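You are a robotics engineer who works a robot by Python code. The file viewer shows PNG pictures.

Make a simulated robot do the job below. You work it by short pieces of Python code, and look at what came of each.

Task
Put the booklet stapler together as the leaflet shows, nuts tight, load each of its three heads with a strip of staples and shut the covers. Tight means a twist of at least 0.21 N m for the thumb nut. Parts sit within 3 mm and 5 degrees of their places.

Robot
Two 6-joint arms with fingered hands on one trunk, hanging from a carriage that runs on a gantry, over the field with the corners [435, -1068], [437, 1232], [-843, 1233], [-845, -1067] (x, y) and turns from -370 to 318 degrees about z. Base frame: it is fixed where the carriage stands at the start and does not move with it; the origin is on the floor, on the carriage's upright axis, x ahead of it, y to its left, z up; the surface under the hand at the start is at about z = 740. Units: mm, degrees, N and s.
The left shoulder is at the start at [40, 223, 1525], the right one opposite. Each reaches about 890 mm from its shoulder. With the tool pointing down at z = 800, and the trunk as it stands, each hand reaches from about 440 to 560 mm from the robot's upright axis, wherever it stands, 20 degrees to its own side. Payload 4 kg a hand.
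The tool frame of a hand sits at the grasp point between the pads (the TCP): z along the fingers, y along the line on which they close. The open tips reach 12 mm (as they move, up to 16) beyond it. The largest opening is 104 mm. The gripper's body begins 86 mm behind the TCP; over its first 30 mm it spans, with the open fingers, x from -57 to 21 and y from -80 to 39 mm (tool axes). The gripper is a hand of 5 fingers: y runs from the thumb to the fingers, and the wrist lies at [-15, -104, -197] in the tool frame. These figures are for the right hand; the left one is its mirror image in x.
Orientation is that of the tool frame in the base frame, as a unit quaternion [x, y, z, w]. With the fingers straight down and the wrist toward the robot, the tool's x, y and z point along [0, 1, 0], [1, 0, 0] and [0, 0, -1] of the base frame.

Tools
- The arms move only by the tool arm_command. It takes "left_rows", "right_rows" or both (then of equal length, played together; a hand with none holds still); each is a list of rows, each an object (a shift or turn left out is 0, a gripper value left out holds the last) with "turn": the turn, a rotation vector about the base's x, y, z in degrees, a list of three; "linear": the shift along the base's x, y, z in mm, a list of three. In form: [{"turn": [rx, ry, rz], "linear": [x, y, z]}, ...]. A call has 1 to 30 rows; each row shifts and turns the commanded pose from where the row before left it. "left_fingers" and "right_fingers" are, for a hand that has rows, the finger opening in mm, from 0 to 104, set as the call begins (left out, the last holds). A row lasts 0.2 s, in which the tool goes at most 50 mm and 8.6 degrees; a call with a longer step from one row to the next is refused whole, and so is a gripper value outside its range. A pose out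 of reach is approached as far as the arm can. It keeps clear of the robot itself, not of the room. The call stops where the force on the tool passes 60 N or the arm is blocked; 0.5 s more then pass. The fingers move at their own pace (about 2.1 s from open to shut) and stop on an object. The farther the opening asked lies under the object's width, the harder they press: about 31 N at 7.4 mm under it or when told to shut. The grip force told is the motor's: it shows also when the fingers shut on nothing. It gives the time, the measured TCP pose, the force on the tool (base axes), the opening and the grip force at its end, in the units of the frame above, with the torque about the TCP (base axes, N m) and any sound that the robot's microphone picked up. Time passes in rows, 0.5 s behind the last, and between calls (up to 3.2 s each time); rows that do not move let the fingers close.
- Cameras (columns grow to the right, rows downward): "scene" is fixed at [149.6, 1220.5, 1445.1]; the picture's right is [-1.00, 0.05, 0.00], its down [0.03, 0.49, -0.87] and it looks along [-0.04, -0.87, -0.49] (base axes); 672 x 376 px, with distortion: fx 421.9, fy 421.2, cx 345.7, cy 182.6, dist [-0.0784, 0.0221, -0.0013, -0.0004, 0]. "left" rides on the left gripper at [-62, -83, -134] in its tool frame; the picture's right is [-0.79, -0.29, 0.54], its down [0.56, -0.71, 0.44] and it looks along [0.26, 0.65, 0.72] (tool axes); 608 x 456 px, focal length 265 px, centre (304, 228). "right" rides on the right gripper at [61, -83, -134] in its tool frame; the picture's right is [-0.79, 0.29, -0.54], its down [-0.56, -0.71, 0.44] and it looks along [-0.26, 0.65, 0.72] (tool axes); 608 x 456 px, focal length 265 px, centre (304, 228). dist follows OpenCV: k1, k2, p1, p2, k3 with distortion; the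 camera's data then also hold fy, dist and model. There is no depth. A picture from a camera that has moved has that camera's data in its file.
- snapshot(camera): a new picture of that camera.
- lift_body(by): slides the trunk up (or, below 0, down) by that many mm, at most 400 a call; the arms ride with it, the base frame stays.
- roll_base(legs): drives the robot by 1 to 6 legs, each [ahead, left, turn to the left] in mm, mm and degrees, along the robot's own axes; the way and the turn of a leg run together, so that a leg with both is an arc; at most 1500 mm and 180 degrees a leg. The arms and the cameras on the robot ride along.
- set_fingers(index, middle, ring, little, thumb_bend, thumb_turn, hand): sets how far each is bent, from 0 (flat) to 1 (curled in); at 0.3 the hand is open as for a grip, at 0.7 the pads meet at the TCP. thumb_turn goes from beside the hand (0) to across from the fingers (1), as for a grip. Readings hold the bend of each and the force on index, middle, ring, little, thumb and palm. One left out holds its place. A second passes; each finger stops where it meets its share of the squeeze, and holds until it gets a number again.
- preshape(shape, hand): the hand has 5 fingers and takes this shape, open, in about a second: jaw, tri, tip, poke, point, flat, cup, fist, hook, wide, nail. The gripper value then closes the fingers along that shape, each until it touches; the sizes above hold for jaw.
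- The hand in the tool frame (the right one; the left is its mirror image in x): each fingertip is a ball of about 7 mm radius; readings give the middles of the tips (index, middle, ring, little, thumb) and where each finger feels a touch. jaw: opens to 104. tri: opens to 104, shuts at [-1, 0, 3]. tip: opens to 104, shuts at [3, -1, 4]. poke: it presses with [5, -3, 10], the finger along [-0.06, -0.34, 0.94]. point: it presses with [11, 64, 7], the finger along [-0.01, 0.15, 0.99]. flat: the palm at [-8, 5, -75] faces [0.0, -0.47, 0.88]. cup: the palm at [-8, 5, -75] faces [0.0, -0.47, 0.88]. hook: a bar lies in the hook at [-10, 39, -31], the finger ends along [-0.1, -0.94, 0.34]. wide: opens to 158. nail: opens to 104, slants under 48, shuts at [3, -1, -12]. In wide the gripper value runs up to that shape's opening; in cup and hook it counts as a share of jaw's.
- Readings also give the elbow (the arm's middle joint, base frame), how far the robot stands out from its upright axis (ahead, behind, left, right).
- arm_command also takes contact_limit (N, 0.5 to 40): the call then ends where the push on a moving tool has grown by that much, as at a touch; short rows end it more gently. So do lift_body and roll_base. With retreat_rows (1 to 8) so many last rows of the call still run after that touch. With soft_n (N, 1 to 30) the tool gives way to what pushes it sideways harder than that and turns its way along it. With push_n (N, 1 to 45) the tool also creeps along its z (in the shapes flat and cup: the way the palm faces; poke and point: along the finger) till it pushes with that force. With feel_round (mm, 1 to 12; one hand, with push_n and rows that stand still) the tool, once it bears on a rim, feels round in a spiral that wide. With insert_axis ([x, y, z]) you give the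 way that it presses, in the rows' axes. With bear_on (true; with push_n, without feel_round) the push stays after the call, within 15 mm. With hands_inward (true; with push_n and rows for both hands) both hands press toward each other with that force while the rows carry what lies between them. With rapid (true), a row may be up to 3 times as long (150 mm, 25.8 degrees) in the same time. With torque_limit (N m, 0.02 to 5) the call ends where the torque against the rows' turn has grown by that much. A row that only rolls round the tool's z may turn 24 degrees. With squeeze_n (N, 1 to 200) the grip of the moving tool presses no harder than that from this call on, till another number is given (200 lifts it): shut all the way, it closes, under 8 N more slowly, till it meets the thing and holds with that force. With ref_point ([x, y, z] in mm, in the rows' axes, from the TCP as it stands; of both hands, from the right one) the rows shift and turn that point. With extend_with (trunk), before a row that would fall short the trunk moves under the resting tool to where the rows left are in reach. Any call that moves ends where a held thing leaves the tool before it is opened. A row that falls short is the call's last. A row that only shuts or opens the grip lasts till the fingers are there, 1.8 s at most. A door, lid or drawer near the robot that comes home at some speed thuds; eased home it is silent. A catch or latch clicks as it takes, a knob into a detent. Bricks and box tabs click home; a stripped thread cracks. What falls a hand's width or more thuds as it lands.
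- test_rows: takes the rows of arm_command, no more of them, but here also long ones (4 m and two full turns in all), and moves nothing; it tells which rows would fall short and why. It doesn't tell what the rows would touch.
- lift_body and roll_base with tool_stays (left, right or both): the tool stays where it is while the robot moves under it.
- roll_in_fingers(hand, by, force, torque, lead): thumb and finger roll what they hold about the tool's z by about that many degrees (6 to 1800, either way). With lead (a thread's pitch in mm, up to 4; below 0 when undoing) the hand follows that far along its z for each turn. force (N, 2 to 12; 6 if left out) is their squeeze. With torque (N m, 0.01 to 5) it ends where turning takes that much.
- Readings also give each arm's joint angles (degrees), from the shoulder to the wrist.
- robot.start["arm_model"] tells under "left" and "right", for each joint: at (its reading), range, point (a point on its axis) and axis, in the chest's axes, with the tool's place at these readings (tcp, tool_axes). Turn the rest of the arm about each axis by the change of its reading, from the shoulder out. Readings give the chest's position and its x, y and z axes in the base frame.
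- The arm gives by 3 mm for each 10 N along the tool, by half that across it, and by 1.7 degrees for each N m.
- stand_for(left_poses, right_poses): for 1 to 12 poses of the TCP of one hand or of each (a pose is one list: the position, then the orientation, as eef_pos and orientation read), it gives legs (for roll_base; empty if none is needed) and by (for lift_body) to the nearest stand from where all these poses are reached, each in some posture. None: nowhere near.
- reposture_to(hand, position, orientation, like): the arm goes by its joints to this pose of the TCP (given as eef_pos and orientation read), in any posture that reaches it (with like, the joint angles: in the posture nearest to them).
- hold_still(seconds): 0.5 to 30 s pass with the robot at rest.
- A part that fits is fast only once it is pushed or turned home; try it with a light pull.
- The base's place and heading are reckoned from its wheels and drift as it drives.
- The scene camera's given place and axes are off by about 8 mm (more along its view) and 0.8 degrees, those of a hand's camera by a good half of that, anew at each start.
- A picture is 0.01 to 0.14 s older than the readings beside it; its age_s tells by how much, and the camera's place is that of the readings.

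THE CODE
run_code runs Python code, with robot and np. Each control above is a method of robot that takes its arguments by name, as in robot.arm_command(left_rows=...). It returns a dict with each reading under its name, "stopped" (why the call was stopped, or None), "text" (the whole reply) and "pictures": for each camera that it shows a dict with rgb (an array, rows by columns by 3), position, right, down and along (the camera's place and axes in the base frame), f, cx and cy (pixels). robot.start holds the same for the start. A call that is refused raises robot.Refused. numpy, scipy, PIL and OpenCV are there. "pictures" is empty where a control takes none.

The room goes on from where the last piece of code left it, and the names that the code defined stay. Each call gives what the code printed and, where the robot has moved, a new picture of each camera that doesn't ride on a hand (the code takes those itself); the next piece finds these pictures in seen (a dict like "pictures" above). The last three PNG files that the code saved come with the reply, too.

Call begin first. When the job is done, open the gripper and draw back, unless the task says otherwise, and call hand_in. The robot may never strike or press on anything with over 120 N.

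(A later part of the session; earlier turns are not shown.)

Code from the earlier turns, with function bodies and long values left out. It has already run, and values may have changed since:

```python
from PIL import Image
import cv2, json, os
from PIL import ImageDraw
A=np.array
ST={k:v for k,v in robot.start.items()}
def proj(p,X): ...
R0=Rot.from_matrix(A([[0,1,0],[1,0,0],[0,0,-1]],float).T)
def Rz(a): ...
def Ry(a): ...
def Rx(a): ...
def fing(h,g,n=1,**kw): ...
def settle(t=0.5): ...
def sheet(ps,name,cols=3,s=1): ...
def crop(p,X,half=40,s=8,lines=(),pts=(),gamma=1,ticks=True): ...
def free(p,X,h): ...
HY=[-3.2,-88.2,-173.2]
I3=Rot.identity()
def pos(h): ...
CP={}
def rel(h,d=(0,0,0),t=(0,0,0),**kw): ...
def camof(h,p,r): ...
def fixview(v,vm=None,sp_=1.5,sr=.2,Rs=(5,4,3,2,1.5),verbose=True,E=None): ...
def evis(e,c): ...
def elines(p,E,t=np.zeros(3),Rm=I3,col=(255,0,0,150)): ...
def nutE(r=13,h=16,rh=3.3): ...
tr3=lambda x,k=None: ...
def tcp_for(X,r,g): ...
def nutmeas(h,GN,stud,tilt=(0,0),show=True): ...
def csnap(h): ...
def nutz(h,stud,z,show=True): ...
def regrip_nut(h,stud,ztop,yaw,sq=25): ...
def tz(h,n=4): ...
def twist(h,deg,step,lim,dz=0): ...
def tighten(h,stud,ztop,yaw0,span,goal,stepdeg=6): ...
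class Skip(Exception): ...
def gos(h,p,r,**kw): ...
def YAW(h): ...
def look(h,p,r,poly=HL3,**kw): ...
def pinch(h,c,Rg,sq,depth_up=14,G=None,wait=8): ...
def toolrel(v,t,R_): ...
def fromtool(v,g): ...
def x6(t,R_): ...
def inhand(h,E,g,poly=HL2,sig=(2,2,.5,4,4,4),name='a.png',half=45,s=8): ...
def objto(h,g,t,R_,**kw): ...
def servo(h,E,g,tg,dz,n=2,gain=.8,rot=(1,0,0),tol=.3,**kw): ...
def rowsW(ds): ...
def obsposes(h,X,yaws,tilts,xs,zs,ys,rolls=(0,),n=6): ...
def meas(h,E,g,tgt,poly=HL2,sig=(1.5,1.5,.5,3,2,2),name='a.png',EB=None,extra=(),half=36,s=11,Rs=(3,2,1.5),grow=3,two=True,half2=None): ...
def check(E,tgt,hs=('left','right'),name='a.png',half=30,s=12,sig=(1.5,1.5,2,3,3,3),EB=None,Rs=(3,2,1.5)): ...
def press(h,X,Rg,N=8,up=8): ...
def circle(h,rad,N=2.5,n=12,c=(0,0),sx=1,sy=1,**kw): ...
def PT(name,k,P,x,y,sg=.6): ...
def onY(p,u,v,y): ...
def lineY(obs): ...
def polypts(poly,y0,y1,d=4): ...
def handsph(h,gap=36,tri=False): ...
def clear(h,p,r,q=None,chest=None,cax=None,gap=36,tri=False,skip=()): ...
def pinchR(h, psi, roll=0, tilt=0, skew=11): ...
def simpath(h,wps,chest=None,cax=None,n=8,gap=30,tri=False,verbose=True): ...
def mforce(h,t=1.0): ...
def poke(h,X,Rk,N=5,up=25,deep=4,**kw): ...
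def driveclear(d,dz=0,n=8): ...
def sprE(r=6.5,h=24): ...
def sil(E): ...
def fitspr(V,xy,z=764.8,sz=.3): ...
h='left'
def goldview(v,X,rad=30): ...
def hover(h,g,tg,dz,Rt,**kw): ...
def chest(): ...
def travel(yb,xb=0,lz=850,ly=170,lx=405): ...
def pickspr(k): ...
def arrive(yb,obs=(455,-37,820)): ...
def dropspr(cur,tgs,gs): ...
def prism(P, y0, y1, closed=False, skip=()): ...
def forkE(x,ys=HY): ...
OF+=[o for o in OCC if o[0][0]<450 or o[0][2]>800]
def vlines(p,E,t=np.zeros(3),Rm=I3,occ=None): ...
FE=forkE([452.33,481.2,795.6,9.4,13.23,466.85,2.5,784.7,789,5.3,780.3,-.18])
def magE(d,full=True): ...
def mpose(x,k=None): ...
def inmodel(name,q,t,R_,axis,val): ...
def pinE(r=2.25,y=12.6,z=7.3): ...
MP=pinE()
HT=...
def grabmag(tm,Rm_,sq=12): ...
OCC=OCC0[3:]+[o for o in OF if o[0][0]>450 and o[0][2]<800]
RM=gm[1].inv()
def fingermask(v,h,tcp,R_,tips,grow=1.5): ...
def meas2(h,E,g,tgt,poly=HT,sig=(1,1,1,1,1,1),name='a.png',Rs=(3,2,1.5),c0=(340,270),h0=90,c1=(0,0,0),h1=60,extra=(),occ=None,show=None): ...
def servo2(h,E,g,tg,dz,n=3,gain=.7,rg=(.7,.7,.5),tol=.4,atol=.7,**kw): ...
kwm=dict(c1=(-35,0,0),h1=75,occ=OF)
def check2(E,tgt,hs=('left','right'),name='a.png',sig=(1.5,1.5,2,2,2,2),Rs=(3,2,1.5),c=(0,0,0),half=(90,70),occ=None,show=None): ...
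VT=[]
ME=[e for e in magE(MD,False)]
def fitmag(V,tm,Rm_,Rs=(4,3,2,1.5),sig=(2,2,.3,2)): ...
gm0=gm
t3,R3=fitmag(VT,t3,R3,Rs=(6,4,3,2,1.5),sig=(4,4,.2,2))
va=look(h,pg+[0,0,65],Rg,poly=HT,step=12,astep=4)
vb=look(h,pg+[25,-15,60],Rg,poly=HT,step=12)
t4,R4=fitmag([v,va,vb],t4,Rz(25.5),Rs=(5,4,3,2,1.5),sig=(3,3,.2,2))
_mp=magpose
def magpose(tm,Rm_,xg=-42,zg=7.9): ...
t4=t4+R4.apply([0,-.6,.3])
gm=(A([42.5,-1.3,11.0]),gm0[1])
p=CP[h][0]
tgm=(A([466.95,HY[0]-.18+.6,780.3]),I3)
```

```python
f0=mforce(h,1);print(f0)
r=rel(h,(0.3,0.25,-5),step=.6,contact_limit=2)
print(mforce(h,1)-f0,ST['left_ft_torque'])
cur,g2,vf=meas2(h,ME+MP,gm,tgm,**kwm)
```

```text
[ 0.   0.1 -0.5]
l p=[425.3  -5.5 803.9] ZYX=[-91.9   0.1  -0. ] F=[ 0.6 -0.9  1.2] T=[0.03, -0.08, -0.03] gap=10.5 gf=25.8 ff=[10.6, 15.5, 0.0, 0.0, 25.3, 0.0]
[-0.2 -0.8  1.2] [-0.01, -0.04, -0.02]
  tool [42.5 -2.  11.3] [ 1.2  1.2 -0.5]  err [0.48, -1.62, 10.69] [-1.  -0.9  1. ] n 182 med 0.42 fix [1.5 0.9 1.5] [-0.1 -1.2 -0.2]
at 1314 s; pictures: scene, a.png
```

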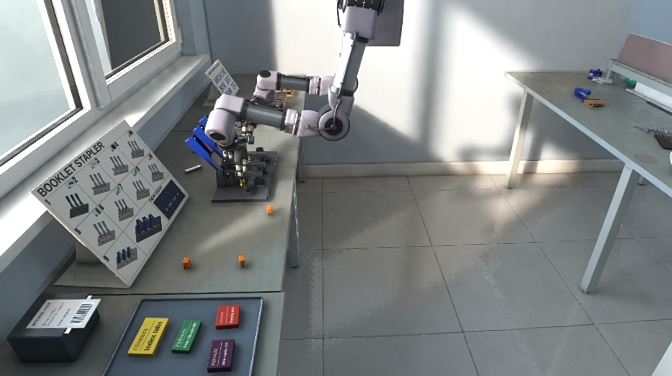

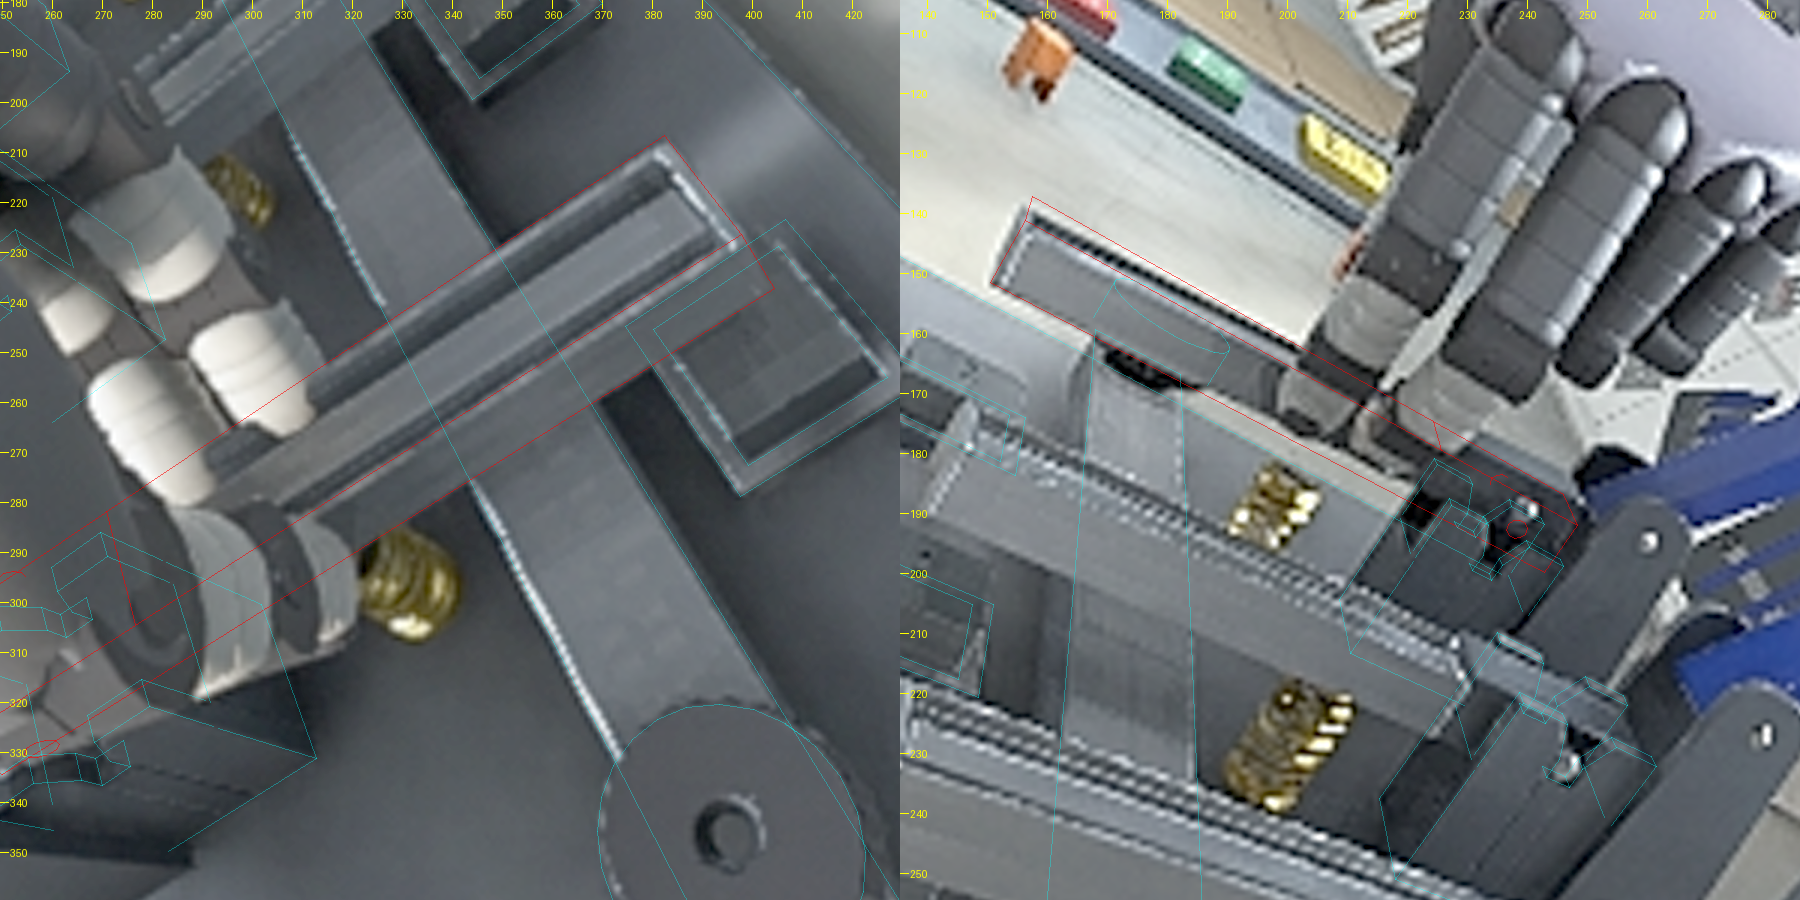

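```python
print(ST['left_touch'])
rel(h,(0,0,5),step=1,quiet=True)
print(mforce(h,1)-f0,ST['left_ft_torque'])
cur,g2,vf=meas2(h,ME+MP,gm,tgm,sig=(1,1,1,1,3,1),Rs=(4,3,2,1.5),**kwm)
V=meas2.V
sheet([crop(V[0],(270,325),28,14,elines(V[0],ME+MP,*cur)+elines(V[0],FE,col=(0,255,255,90)),gamma=.5),crop(V[1],A([467,-10,800]),22,18,elines(V[1],ME+MP,*cur),gamma=.5)],'b.png',2)
```

```text
[[-6.7, 8.0, 3.9], [9.7, 7.3, 3.3], None, None, [1.2, -9.6, 2.7]]
[-0.4 -0.1 -0.1] [-0.02, -0.01, 0.0]
  tool [42.2 -2.6  9.3] [-0.9  1.  -0.7]  err [0.05, -0.21, 16.73] [-0.5 -0.6 -1.1] n 191 med 0.38 fix [0.3 0.8 1. ] [-0.1 -1.  -0.2]
at 1317 s; pictures: scene, a.png, b.png
```

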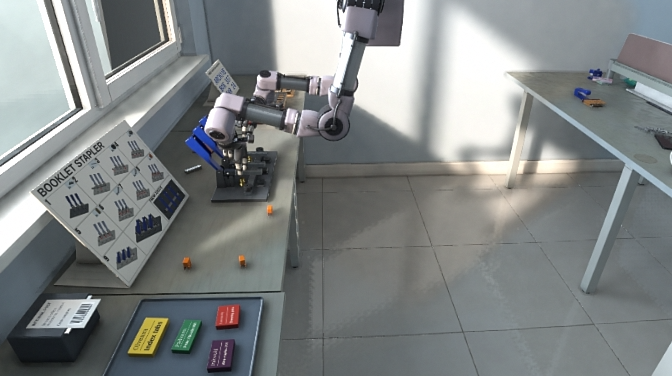

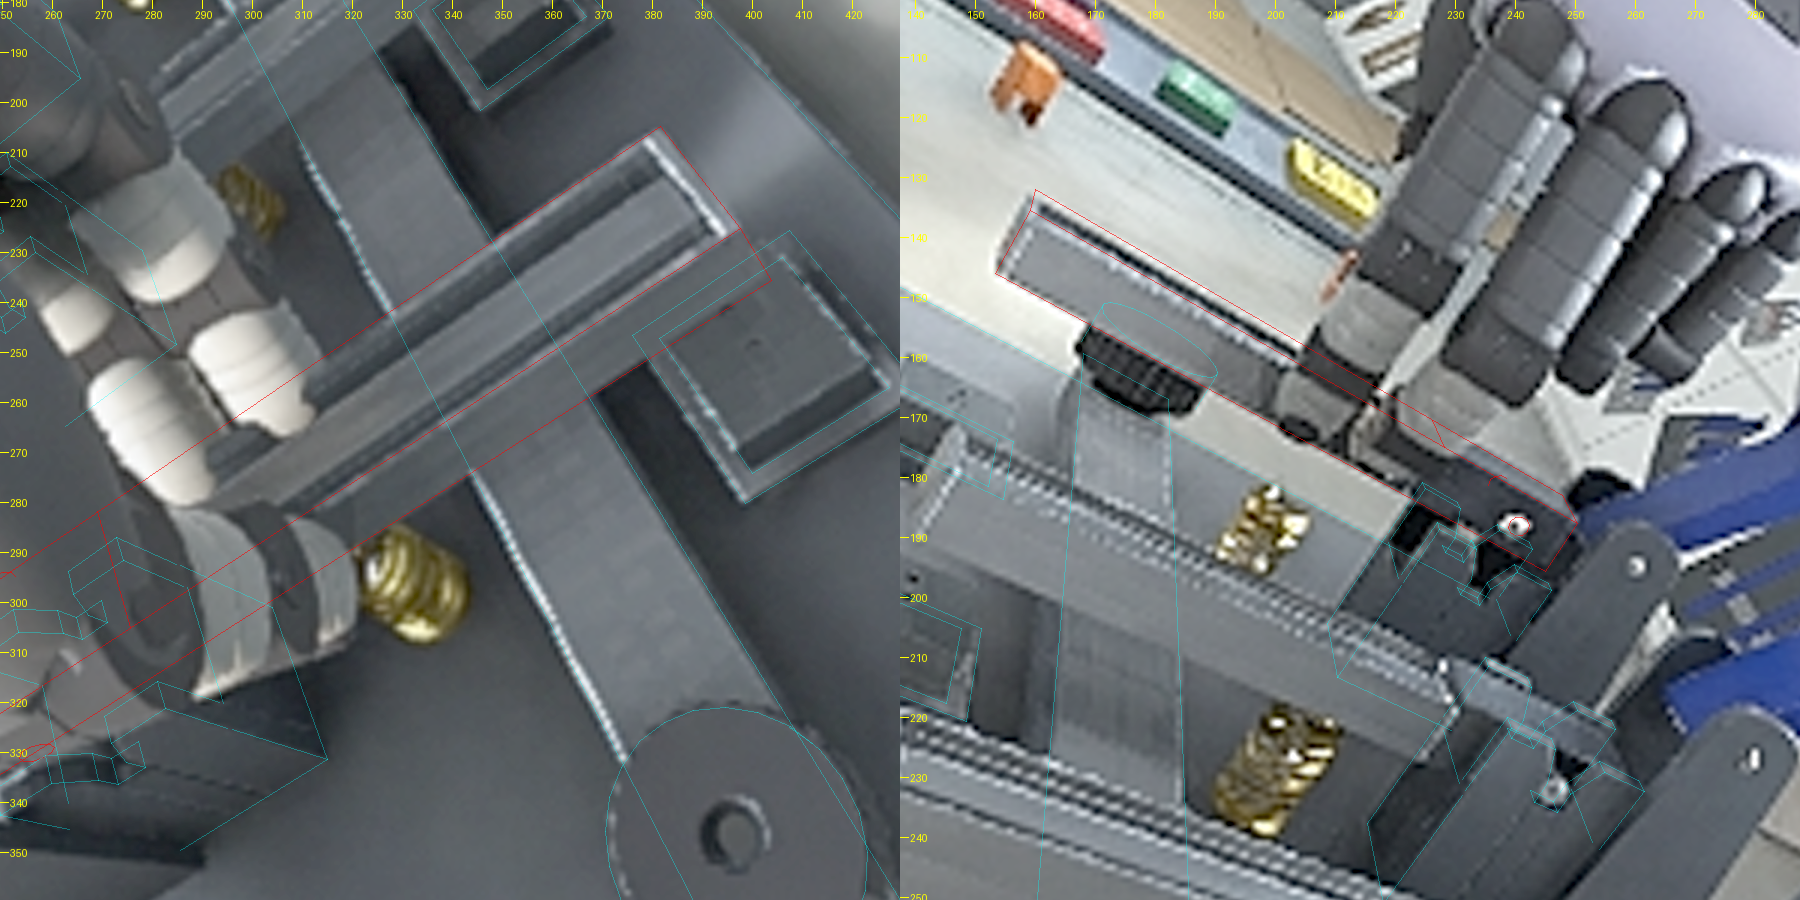

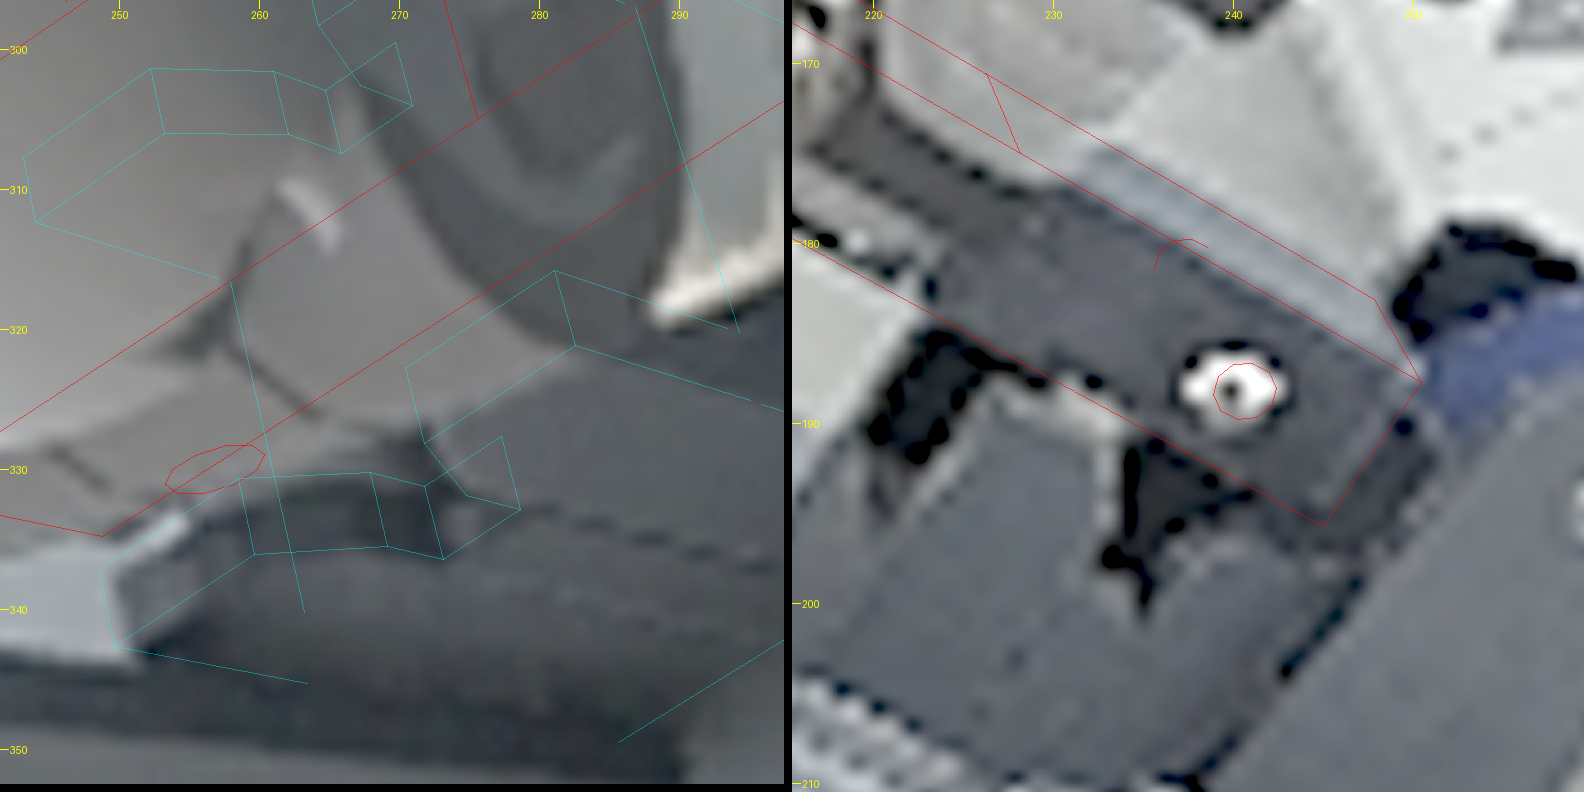

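```python
def pinview(name='b.png'):
    settle();o=csnap('right');v=csnap('left')
    sheet([crop(v,(270,325),28,14,gamma=.5),crop(o,(236,190),22,18,gamma=.5)],name,2)
rel(h,(0.3,1.2,0),step=.6,quiet=True)
cur,g2,vf=meas2(h,ME+MP,gm,tgm,sig=(1,1,1,1,3,1),name=None,**kwm)
r=rel(h,(0,0,-4.5),step=.6,contact_limit=2)
print(mforce(h,1)-f0,ST['left_ft_torque'])
pinview()
```

```text
tool [42.2 -2.5 10.2] [-1.4  0.5 -0.8]  err [0.93, 0.82, 15.44] [-0.5 -0.1 -1.6] n 183 med 0.51 fix [0.4 1.2 1.8] [-0.1 -1.1 -0.2]
l p=[425.9  -1.8 804.9] ZYX=[-91.9   0.1  -0.1] F=[-0.4  0.2  1.2] T=[0.03, -0.03, 0.0] gap=10.8 gf=26.4 ff=[11.4, 14.4, 0.1, 0.1, 25.8, 0.1] STOP:stopped in row 8 (left hand): the force on the tool changed by as much as was asked; the commanded pose now lies on the row's line, as far along as th
[-0.3 -0.4  1.6] [0.04, -0.05, 0.01]
at 1323 s; pictures: scene, b.png
```

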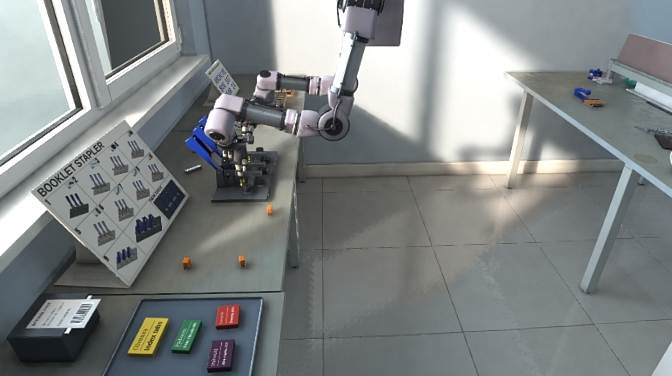

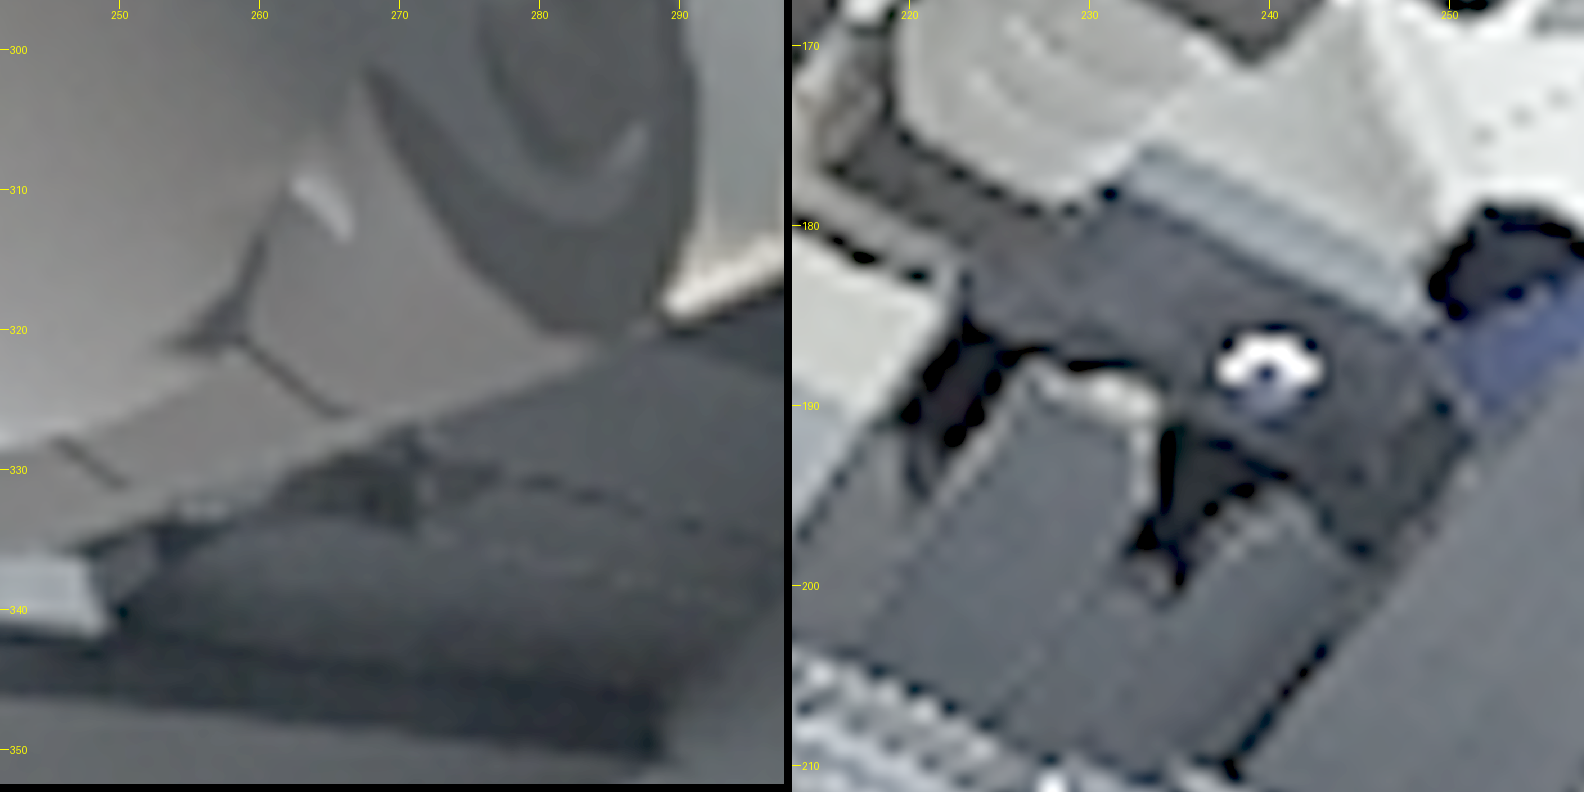

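```python
for i in range(6):
    r=rel(h,(0,-.6,0),step=.3,quiet=True)
    F=mforce(h,.8)-f0;print(i,pos(h),CP[h][0],F,ST['left_ft_torque'])
    if F[2]<.6: break
pinview()
```

```text
0 [425.7  -2.6 805. ] [425.9  -2.4 804.9] [-0.8 -0.4  1.4] [0.03, -0.03, -0.01]
1 [424.1  -4.1 804.8] [425.5  -3.2 804.9] [0.3 0.3 0.6] [0.0, -0.05, 0.04]
2 [424.1  -4.1 804.8] [425.2  -3.9 804.9] [0.1 0.2 0.7] [0.0, -0.02, -0.01]
3 [424.1  -4.6 805.5] [425.   -4.5 804.9] [-0.2  0.4  1.3] [0.03, -0.03, 0.04]
4 [425.2  -3.9 806.2] [425.   -4.9 805.2] [-0.2  0.8 -0.2] [0.03, -0.02, 0.0]
at 1330 s; pictures: scene, b.png
```

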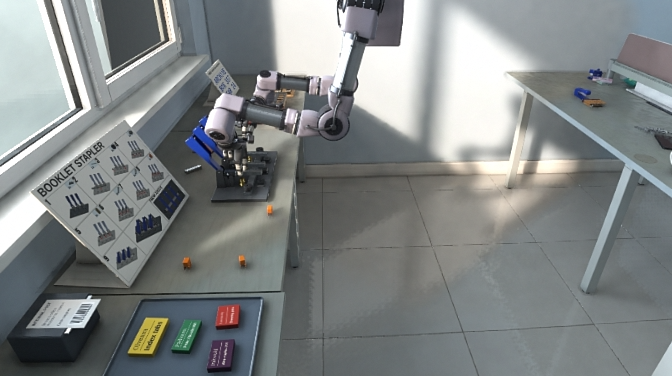

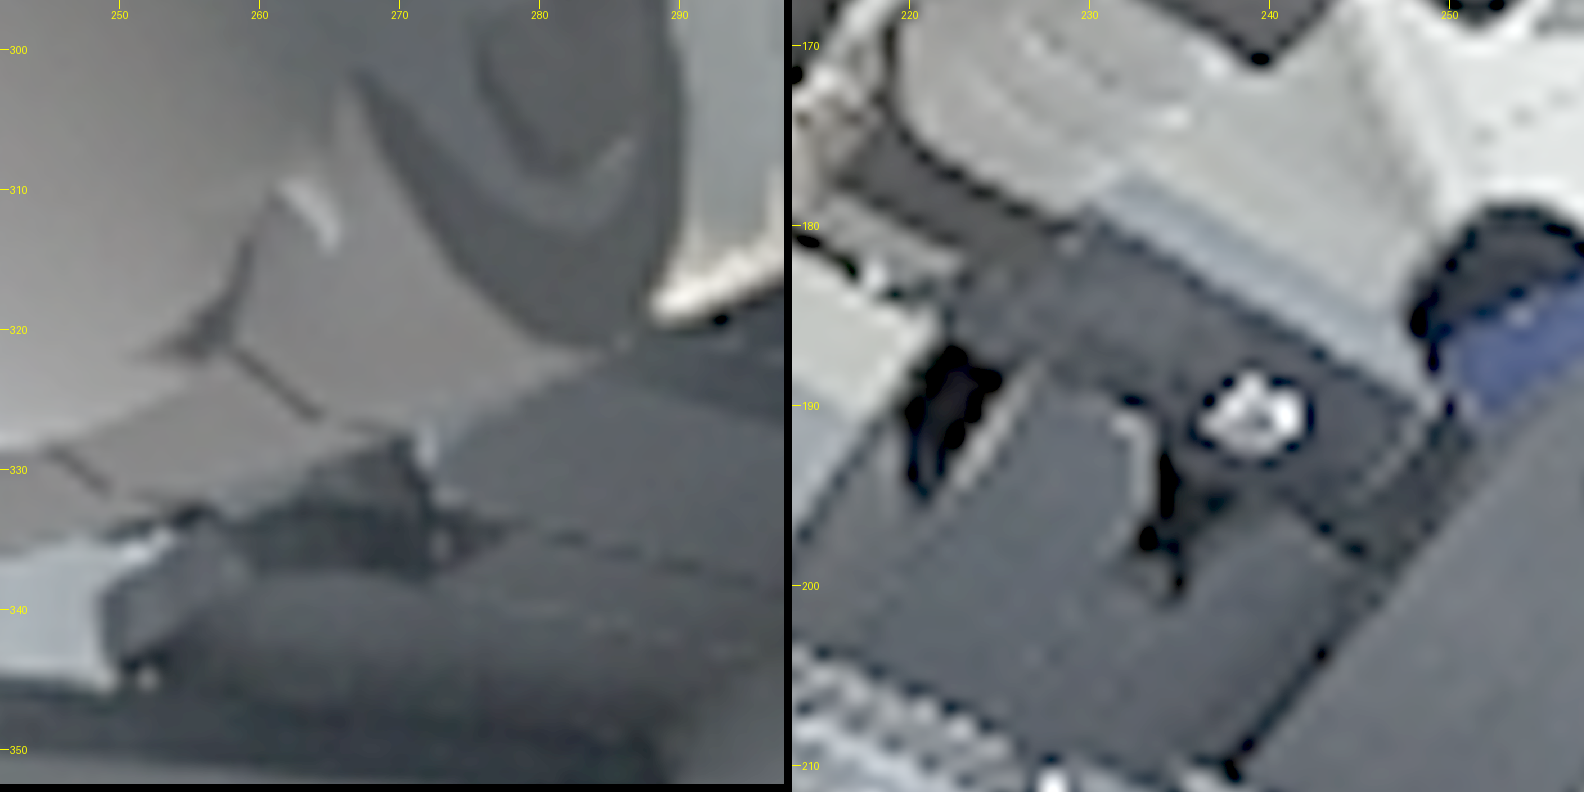

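```python
r=rel(h,(0,0.5,-4),step=.7,contact_limit=2.5)
print(mforce(h,.8)-f0,ST['left_ft_torque'])
cur,g2,vf=meas2(h,ME+MP,gm,tgm,sig=(1,1,1,1,3,1),**kwm)
e=cur[0]-tgm[0]
if not r['stopped']:
    r=rel(h,(-e[0]*.5,0,-e[2]-1.5),step=.8,contact_limit=3)
    print(mforce(h,.8)-f0, ST['left_ft_torque'])
    cur,g2,vf=meas2(h,ME+MP,gm,tgm,sig=(1,1,1,1,3,1),**kwm)
```

```text
l p=[425.4  -5.4 800.1] ZYX=[-91.9   0.1  -0.2] F=[ 0.7  0.2 -0.3] T=[0.01, -0.02, -0.01] gap=10.2 gf=25.8 ff=[12.2, 13.3, 0.0, 0.1, 25.7, 0.0]
[-0.   0.2  0.2] [0.01, 0.02, 0.01]
  tool [42.2 -3.5 10. ] [ 0.7  0.7 -1.6]  err [1.06, -0.71, 8.5] [ 0.3 -0.4  0.5] n 193 med 0.31 fix [0.1 0.7 1.3] [-0.  -1.  -0.3]
l p=[425.5  -4.4 791.7] ZYX=[-91.9   0.1  -0.2] F=[-0.5  0.   0.2] T=[0.0, -0.03, -0.03] gap=10.2 gf=25.8 ff=[11.8, 13.8, 0.1, 0.1, 25.6, 0.0] STOP:stopped in row 13 (left hand): the force on the tool changed by as much as was asked; the commanded pose now lies on the row's line, as far along as t
[-0.2 -0.3  1. ] [0.0, 0.03, 0.02]
  tool [42.  -2.1 11.4] [-0.3  0.3 -1.1]  err [0.87, -1.12, 0.41] [-0.2 -0.1 -0.3] n 195 med 0.34 fix [ 0.3  0.8 -0. ] [-0.  -1.1 -0.3]
at 1338 s; pictures: scene, a.png
```

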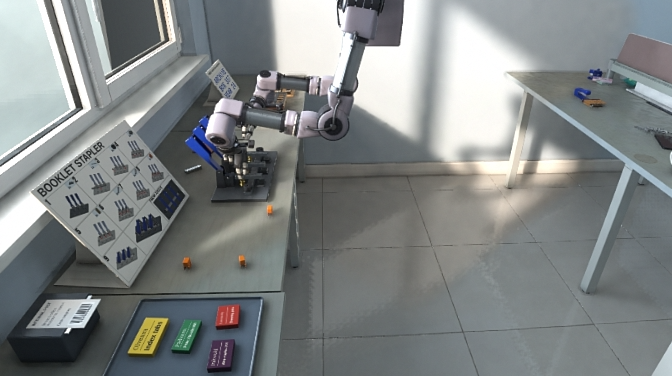

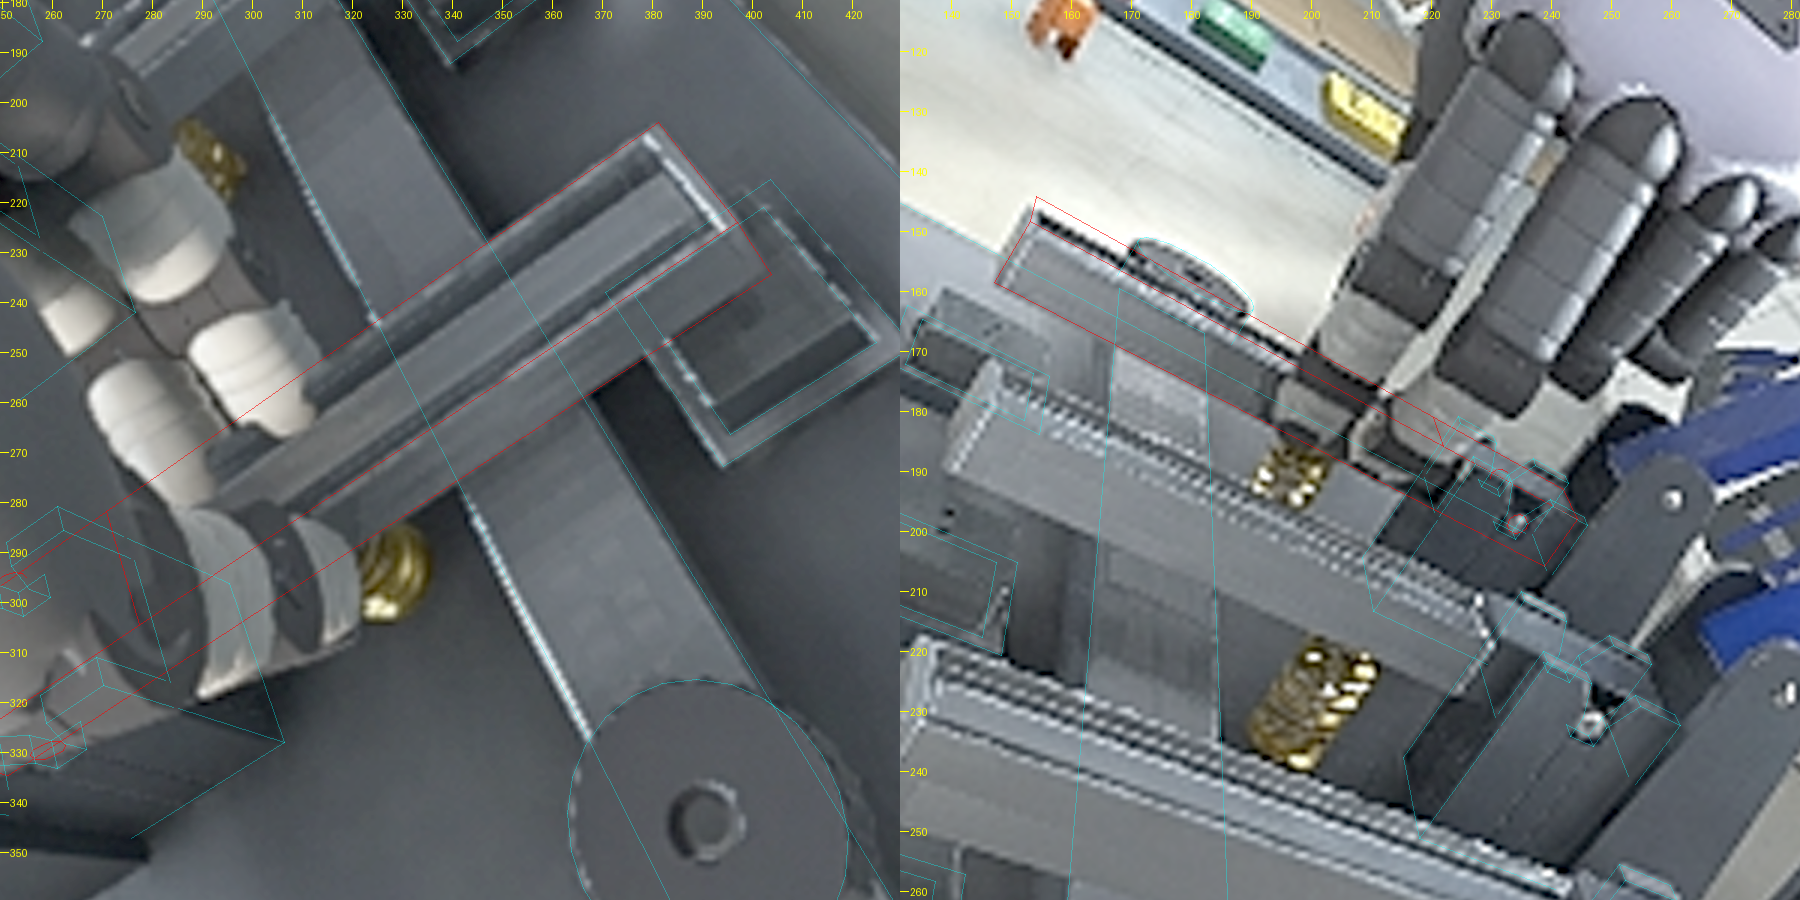

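```python
r=rel(h,(0,0,-2.5),step=.6,contact_limit=6)
fing(h,30,6,quiet=True)
rel(h,(0,0,26),step=5,quiet=True)
tgm=(A([466.95,HY[0]-.18,780.3]),I3)
t,R_=check2(ME+MP,tgm,c=(-50,0,7),occ=OF,name='a.png')
OCC.append(((361,HY[0]-8,781),(479,HY[0]+8,793)))
```

```text
l p=[425.2  -4.3 791.3] ZYX=[-91.9   0.1  -0.2] F=[-1.   0.1  6.3] T=[-0.05, 0.01, 0.0] gap=10.6 gf=26.5 ff=[12.0, 14.4, 0.0, 0.0, 26.2, 0.0]
check err [0.26, 0.36, -0.14] [ 0.7  0.1 -3.3] n 235 med 0.24
at 1344 s; pictures: scene, a.png
```

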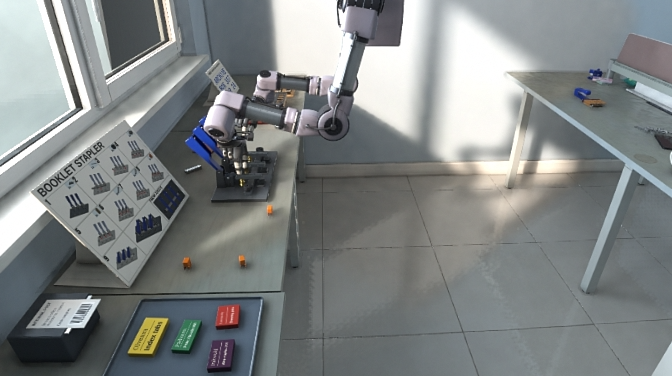

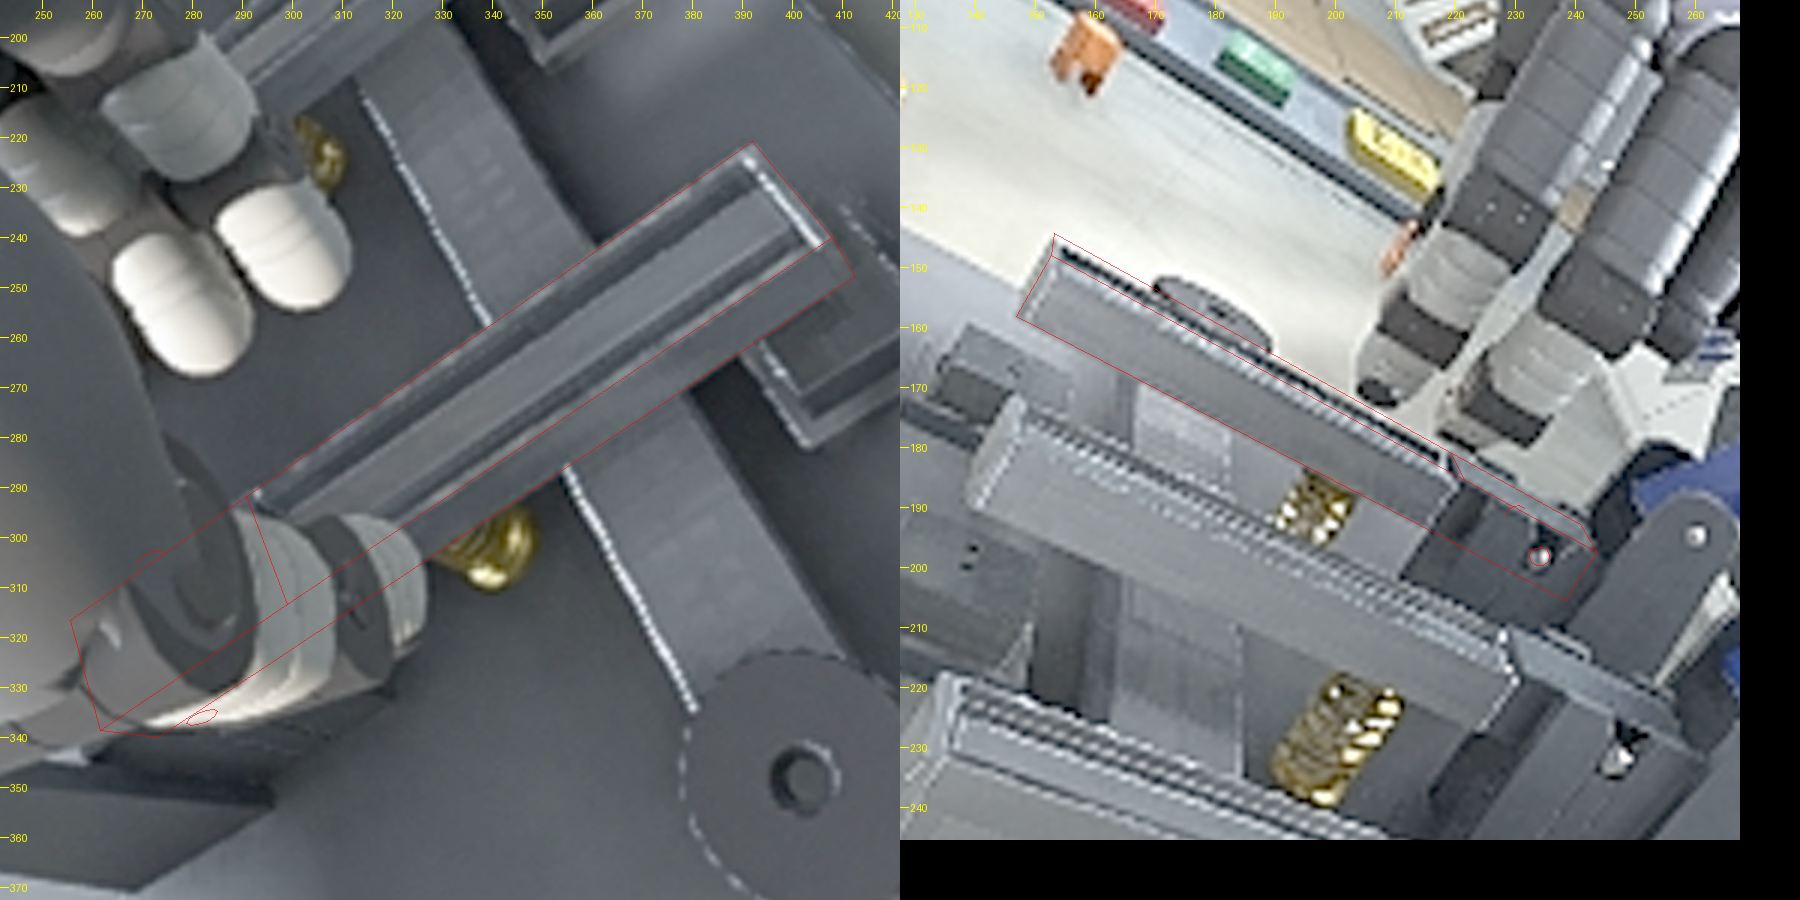

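```python
rel(h,(0,0,15),quiet=True)
VG=[]
for p,r in [((432,-45,828),Rz(-90)*R0),((432,-50,830),Rz(-90)*Rx(0)*Ry(22)*R0),((432,-50,830),Rz(-90)*Rx(25)*Ry(15)*R0)]:
    c=camof(h,A(p),r);print(c['position'],[ (free(c,A([x_,-3,790]),h),np.round(proj(c,A([x_,-3,790])))) for x_ in (360,479)])
    w=simpath(h,[(A(p,float),r)],gap=30,tri=True)
    if w[:,5].min()<10 or w[:,0].max()>1 or w[:,2].min()<-10.5: continue
    v=look(h,p,r,poly=HT,step=15,astep=5)
    VG.append(fixview(v,Rs=(4,3,2,1.5)))
for i,v in enumerate(VG): crop(v,A([420,-3,790]),110,7,gamma=.55).crop((0,330,1540,1210)).save('abc'[i]+'.png')
```

```text
[370.  38. 962.] [(True, array([465., 301.])), (True, array([298., 388.]))]
[432. -45. 828.] [   9.4   -1.8    0.    99.4   36.6 -104.6  -78.2] e 0 margin 10 q2 -2 q6 105 jump 1 clear 21.0
fix left [0.53, 0.65, 0.75, 0.04, -0.01, 0.18] at mid [0.9 0.9 0.7] n 410 med 0.43
[370.  -23.2 985.3] [(True, array([453., 289.])), (True, array([305., 369.]))]
[432. -50. 830.] [  11.2  -18.1    0.    94.9   -2.8 -105.6  -86.6] e 0 margin 5 q2 -18 q6 106 jump 5 clear 16.0
[312.   -4.5 940.6] [(True, array([483., 284.])), (True, array([337., 361.]))]
[432. -50. 830.] [ -4.5 -18.1   0.  112.3   5.9 -84.7 -98.7] e 0 margin 5 q2 -18 q6 85 jump 4 clear 21.0
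at 1346 s; pictures: scene, a.png
```

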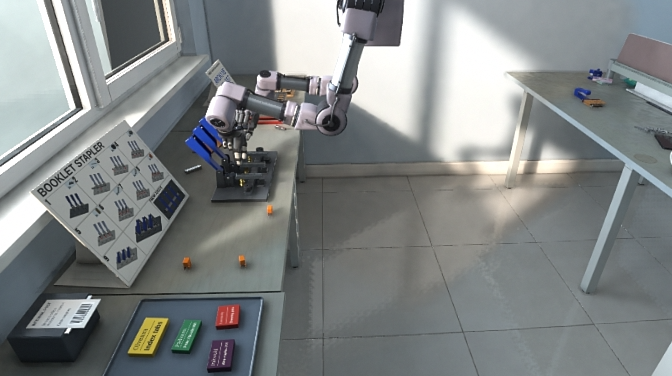

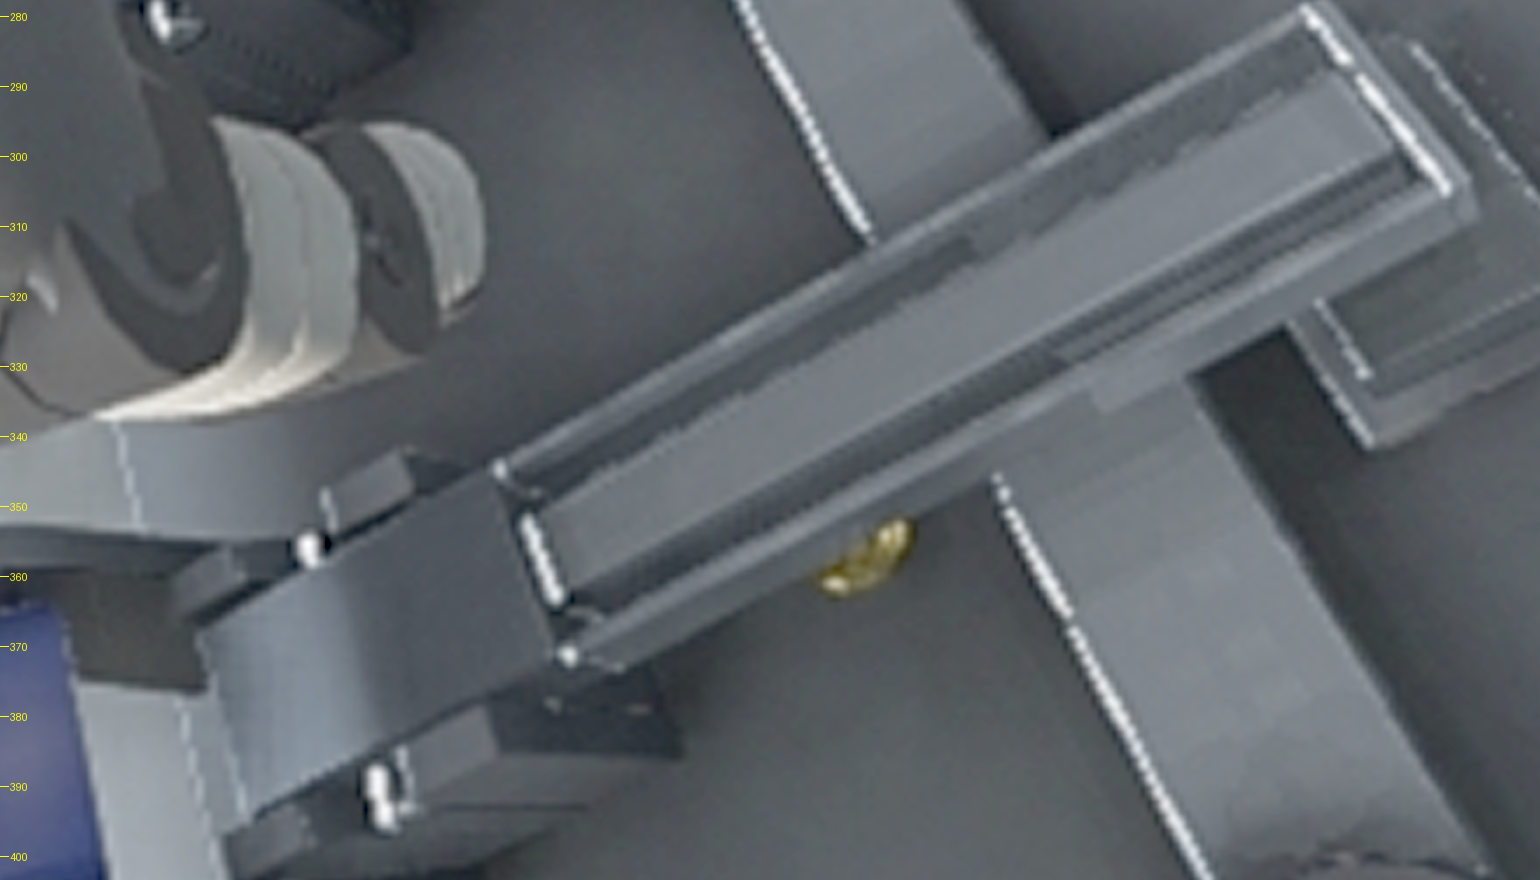

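```python
def rect(v,t,R_,x0,x1,y0,y1,z,s=12,gamma=.55,name=None,grid=5):
    W=int((x1-x0)*s);H=int((y1-y0)*s)
    xx,yy=np.meshgrid(x0+(np.arange(W)+.5)/s,y1-(np.arange(H)+.5)/s)
    X=R_.apply(np.stack([xx,yy,np.full_like(xx,z)],-1).reshape(-1,3)).reshape(H,W,3)+t
    uv=proj(v,X).astype(np.float32)
    im=cv2.remap(v['rgb'],uv[...,0],uv[...,1],cv2.INTER_CUBIC);raw=im.copy()
    im=Image.fromarray((255*(im/255.)**gamma).astype(np.uint8));d=ImageDraw.Draw(im,'RGBA')
    for x in range(int(np.ceil(x0/grid))*grid,int(x1)+1,grid): d.line([((x-x0)*s,0),((x-x0)*s,10)],fill=(255,255,0)); d.text(((x-x0)*s-8,11),str(x),fill=(255,255,0))
    for y in range(int(np.ceil(y0)),int(y1)+1):
        d.line([(0,(y1-y)*s),(12 if y%5==0 else 6,(y1-y)*s)],fill=(255,255,0))
        if y%5==0: d.text((14,(y1-y)*s-5),str(y),fill=(255,255,0))
    if name: im.save(name)
    return im
v=VG[0]
T0=A([0,HY[0],0.])
sheet([rect(v,T0,I3,352,490,-16,16,793.3,13),rect(check2.V[0],T0,I3,352,490,-16,16,793.3,13),rect(VT[0],t3,R3,352-467,490-467,-16,16,13,13)],'a.png',1)
print(v['position'],check2.V[0]['position'],R3.inv().apply(VT[0]['position']-t3))
```

```text
[371.5  41.8 959.2] [368.5  84.9 945.7] [-101.     1.3  191.8]
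at 1346 s; pictures: a.png
```

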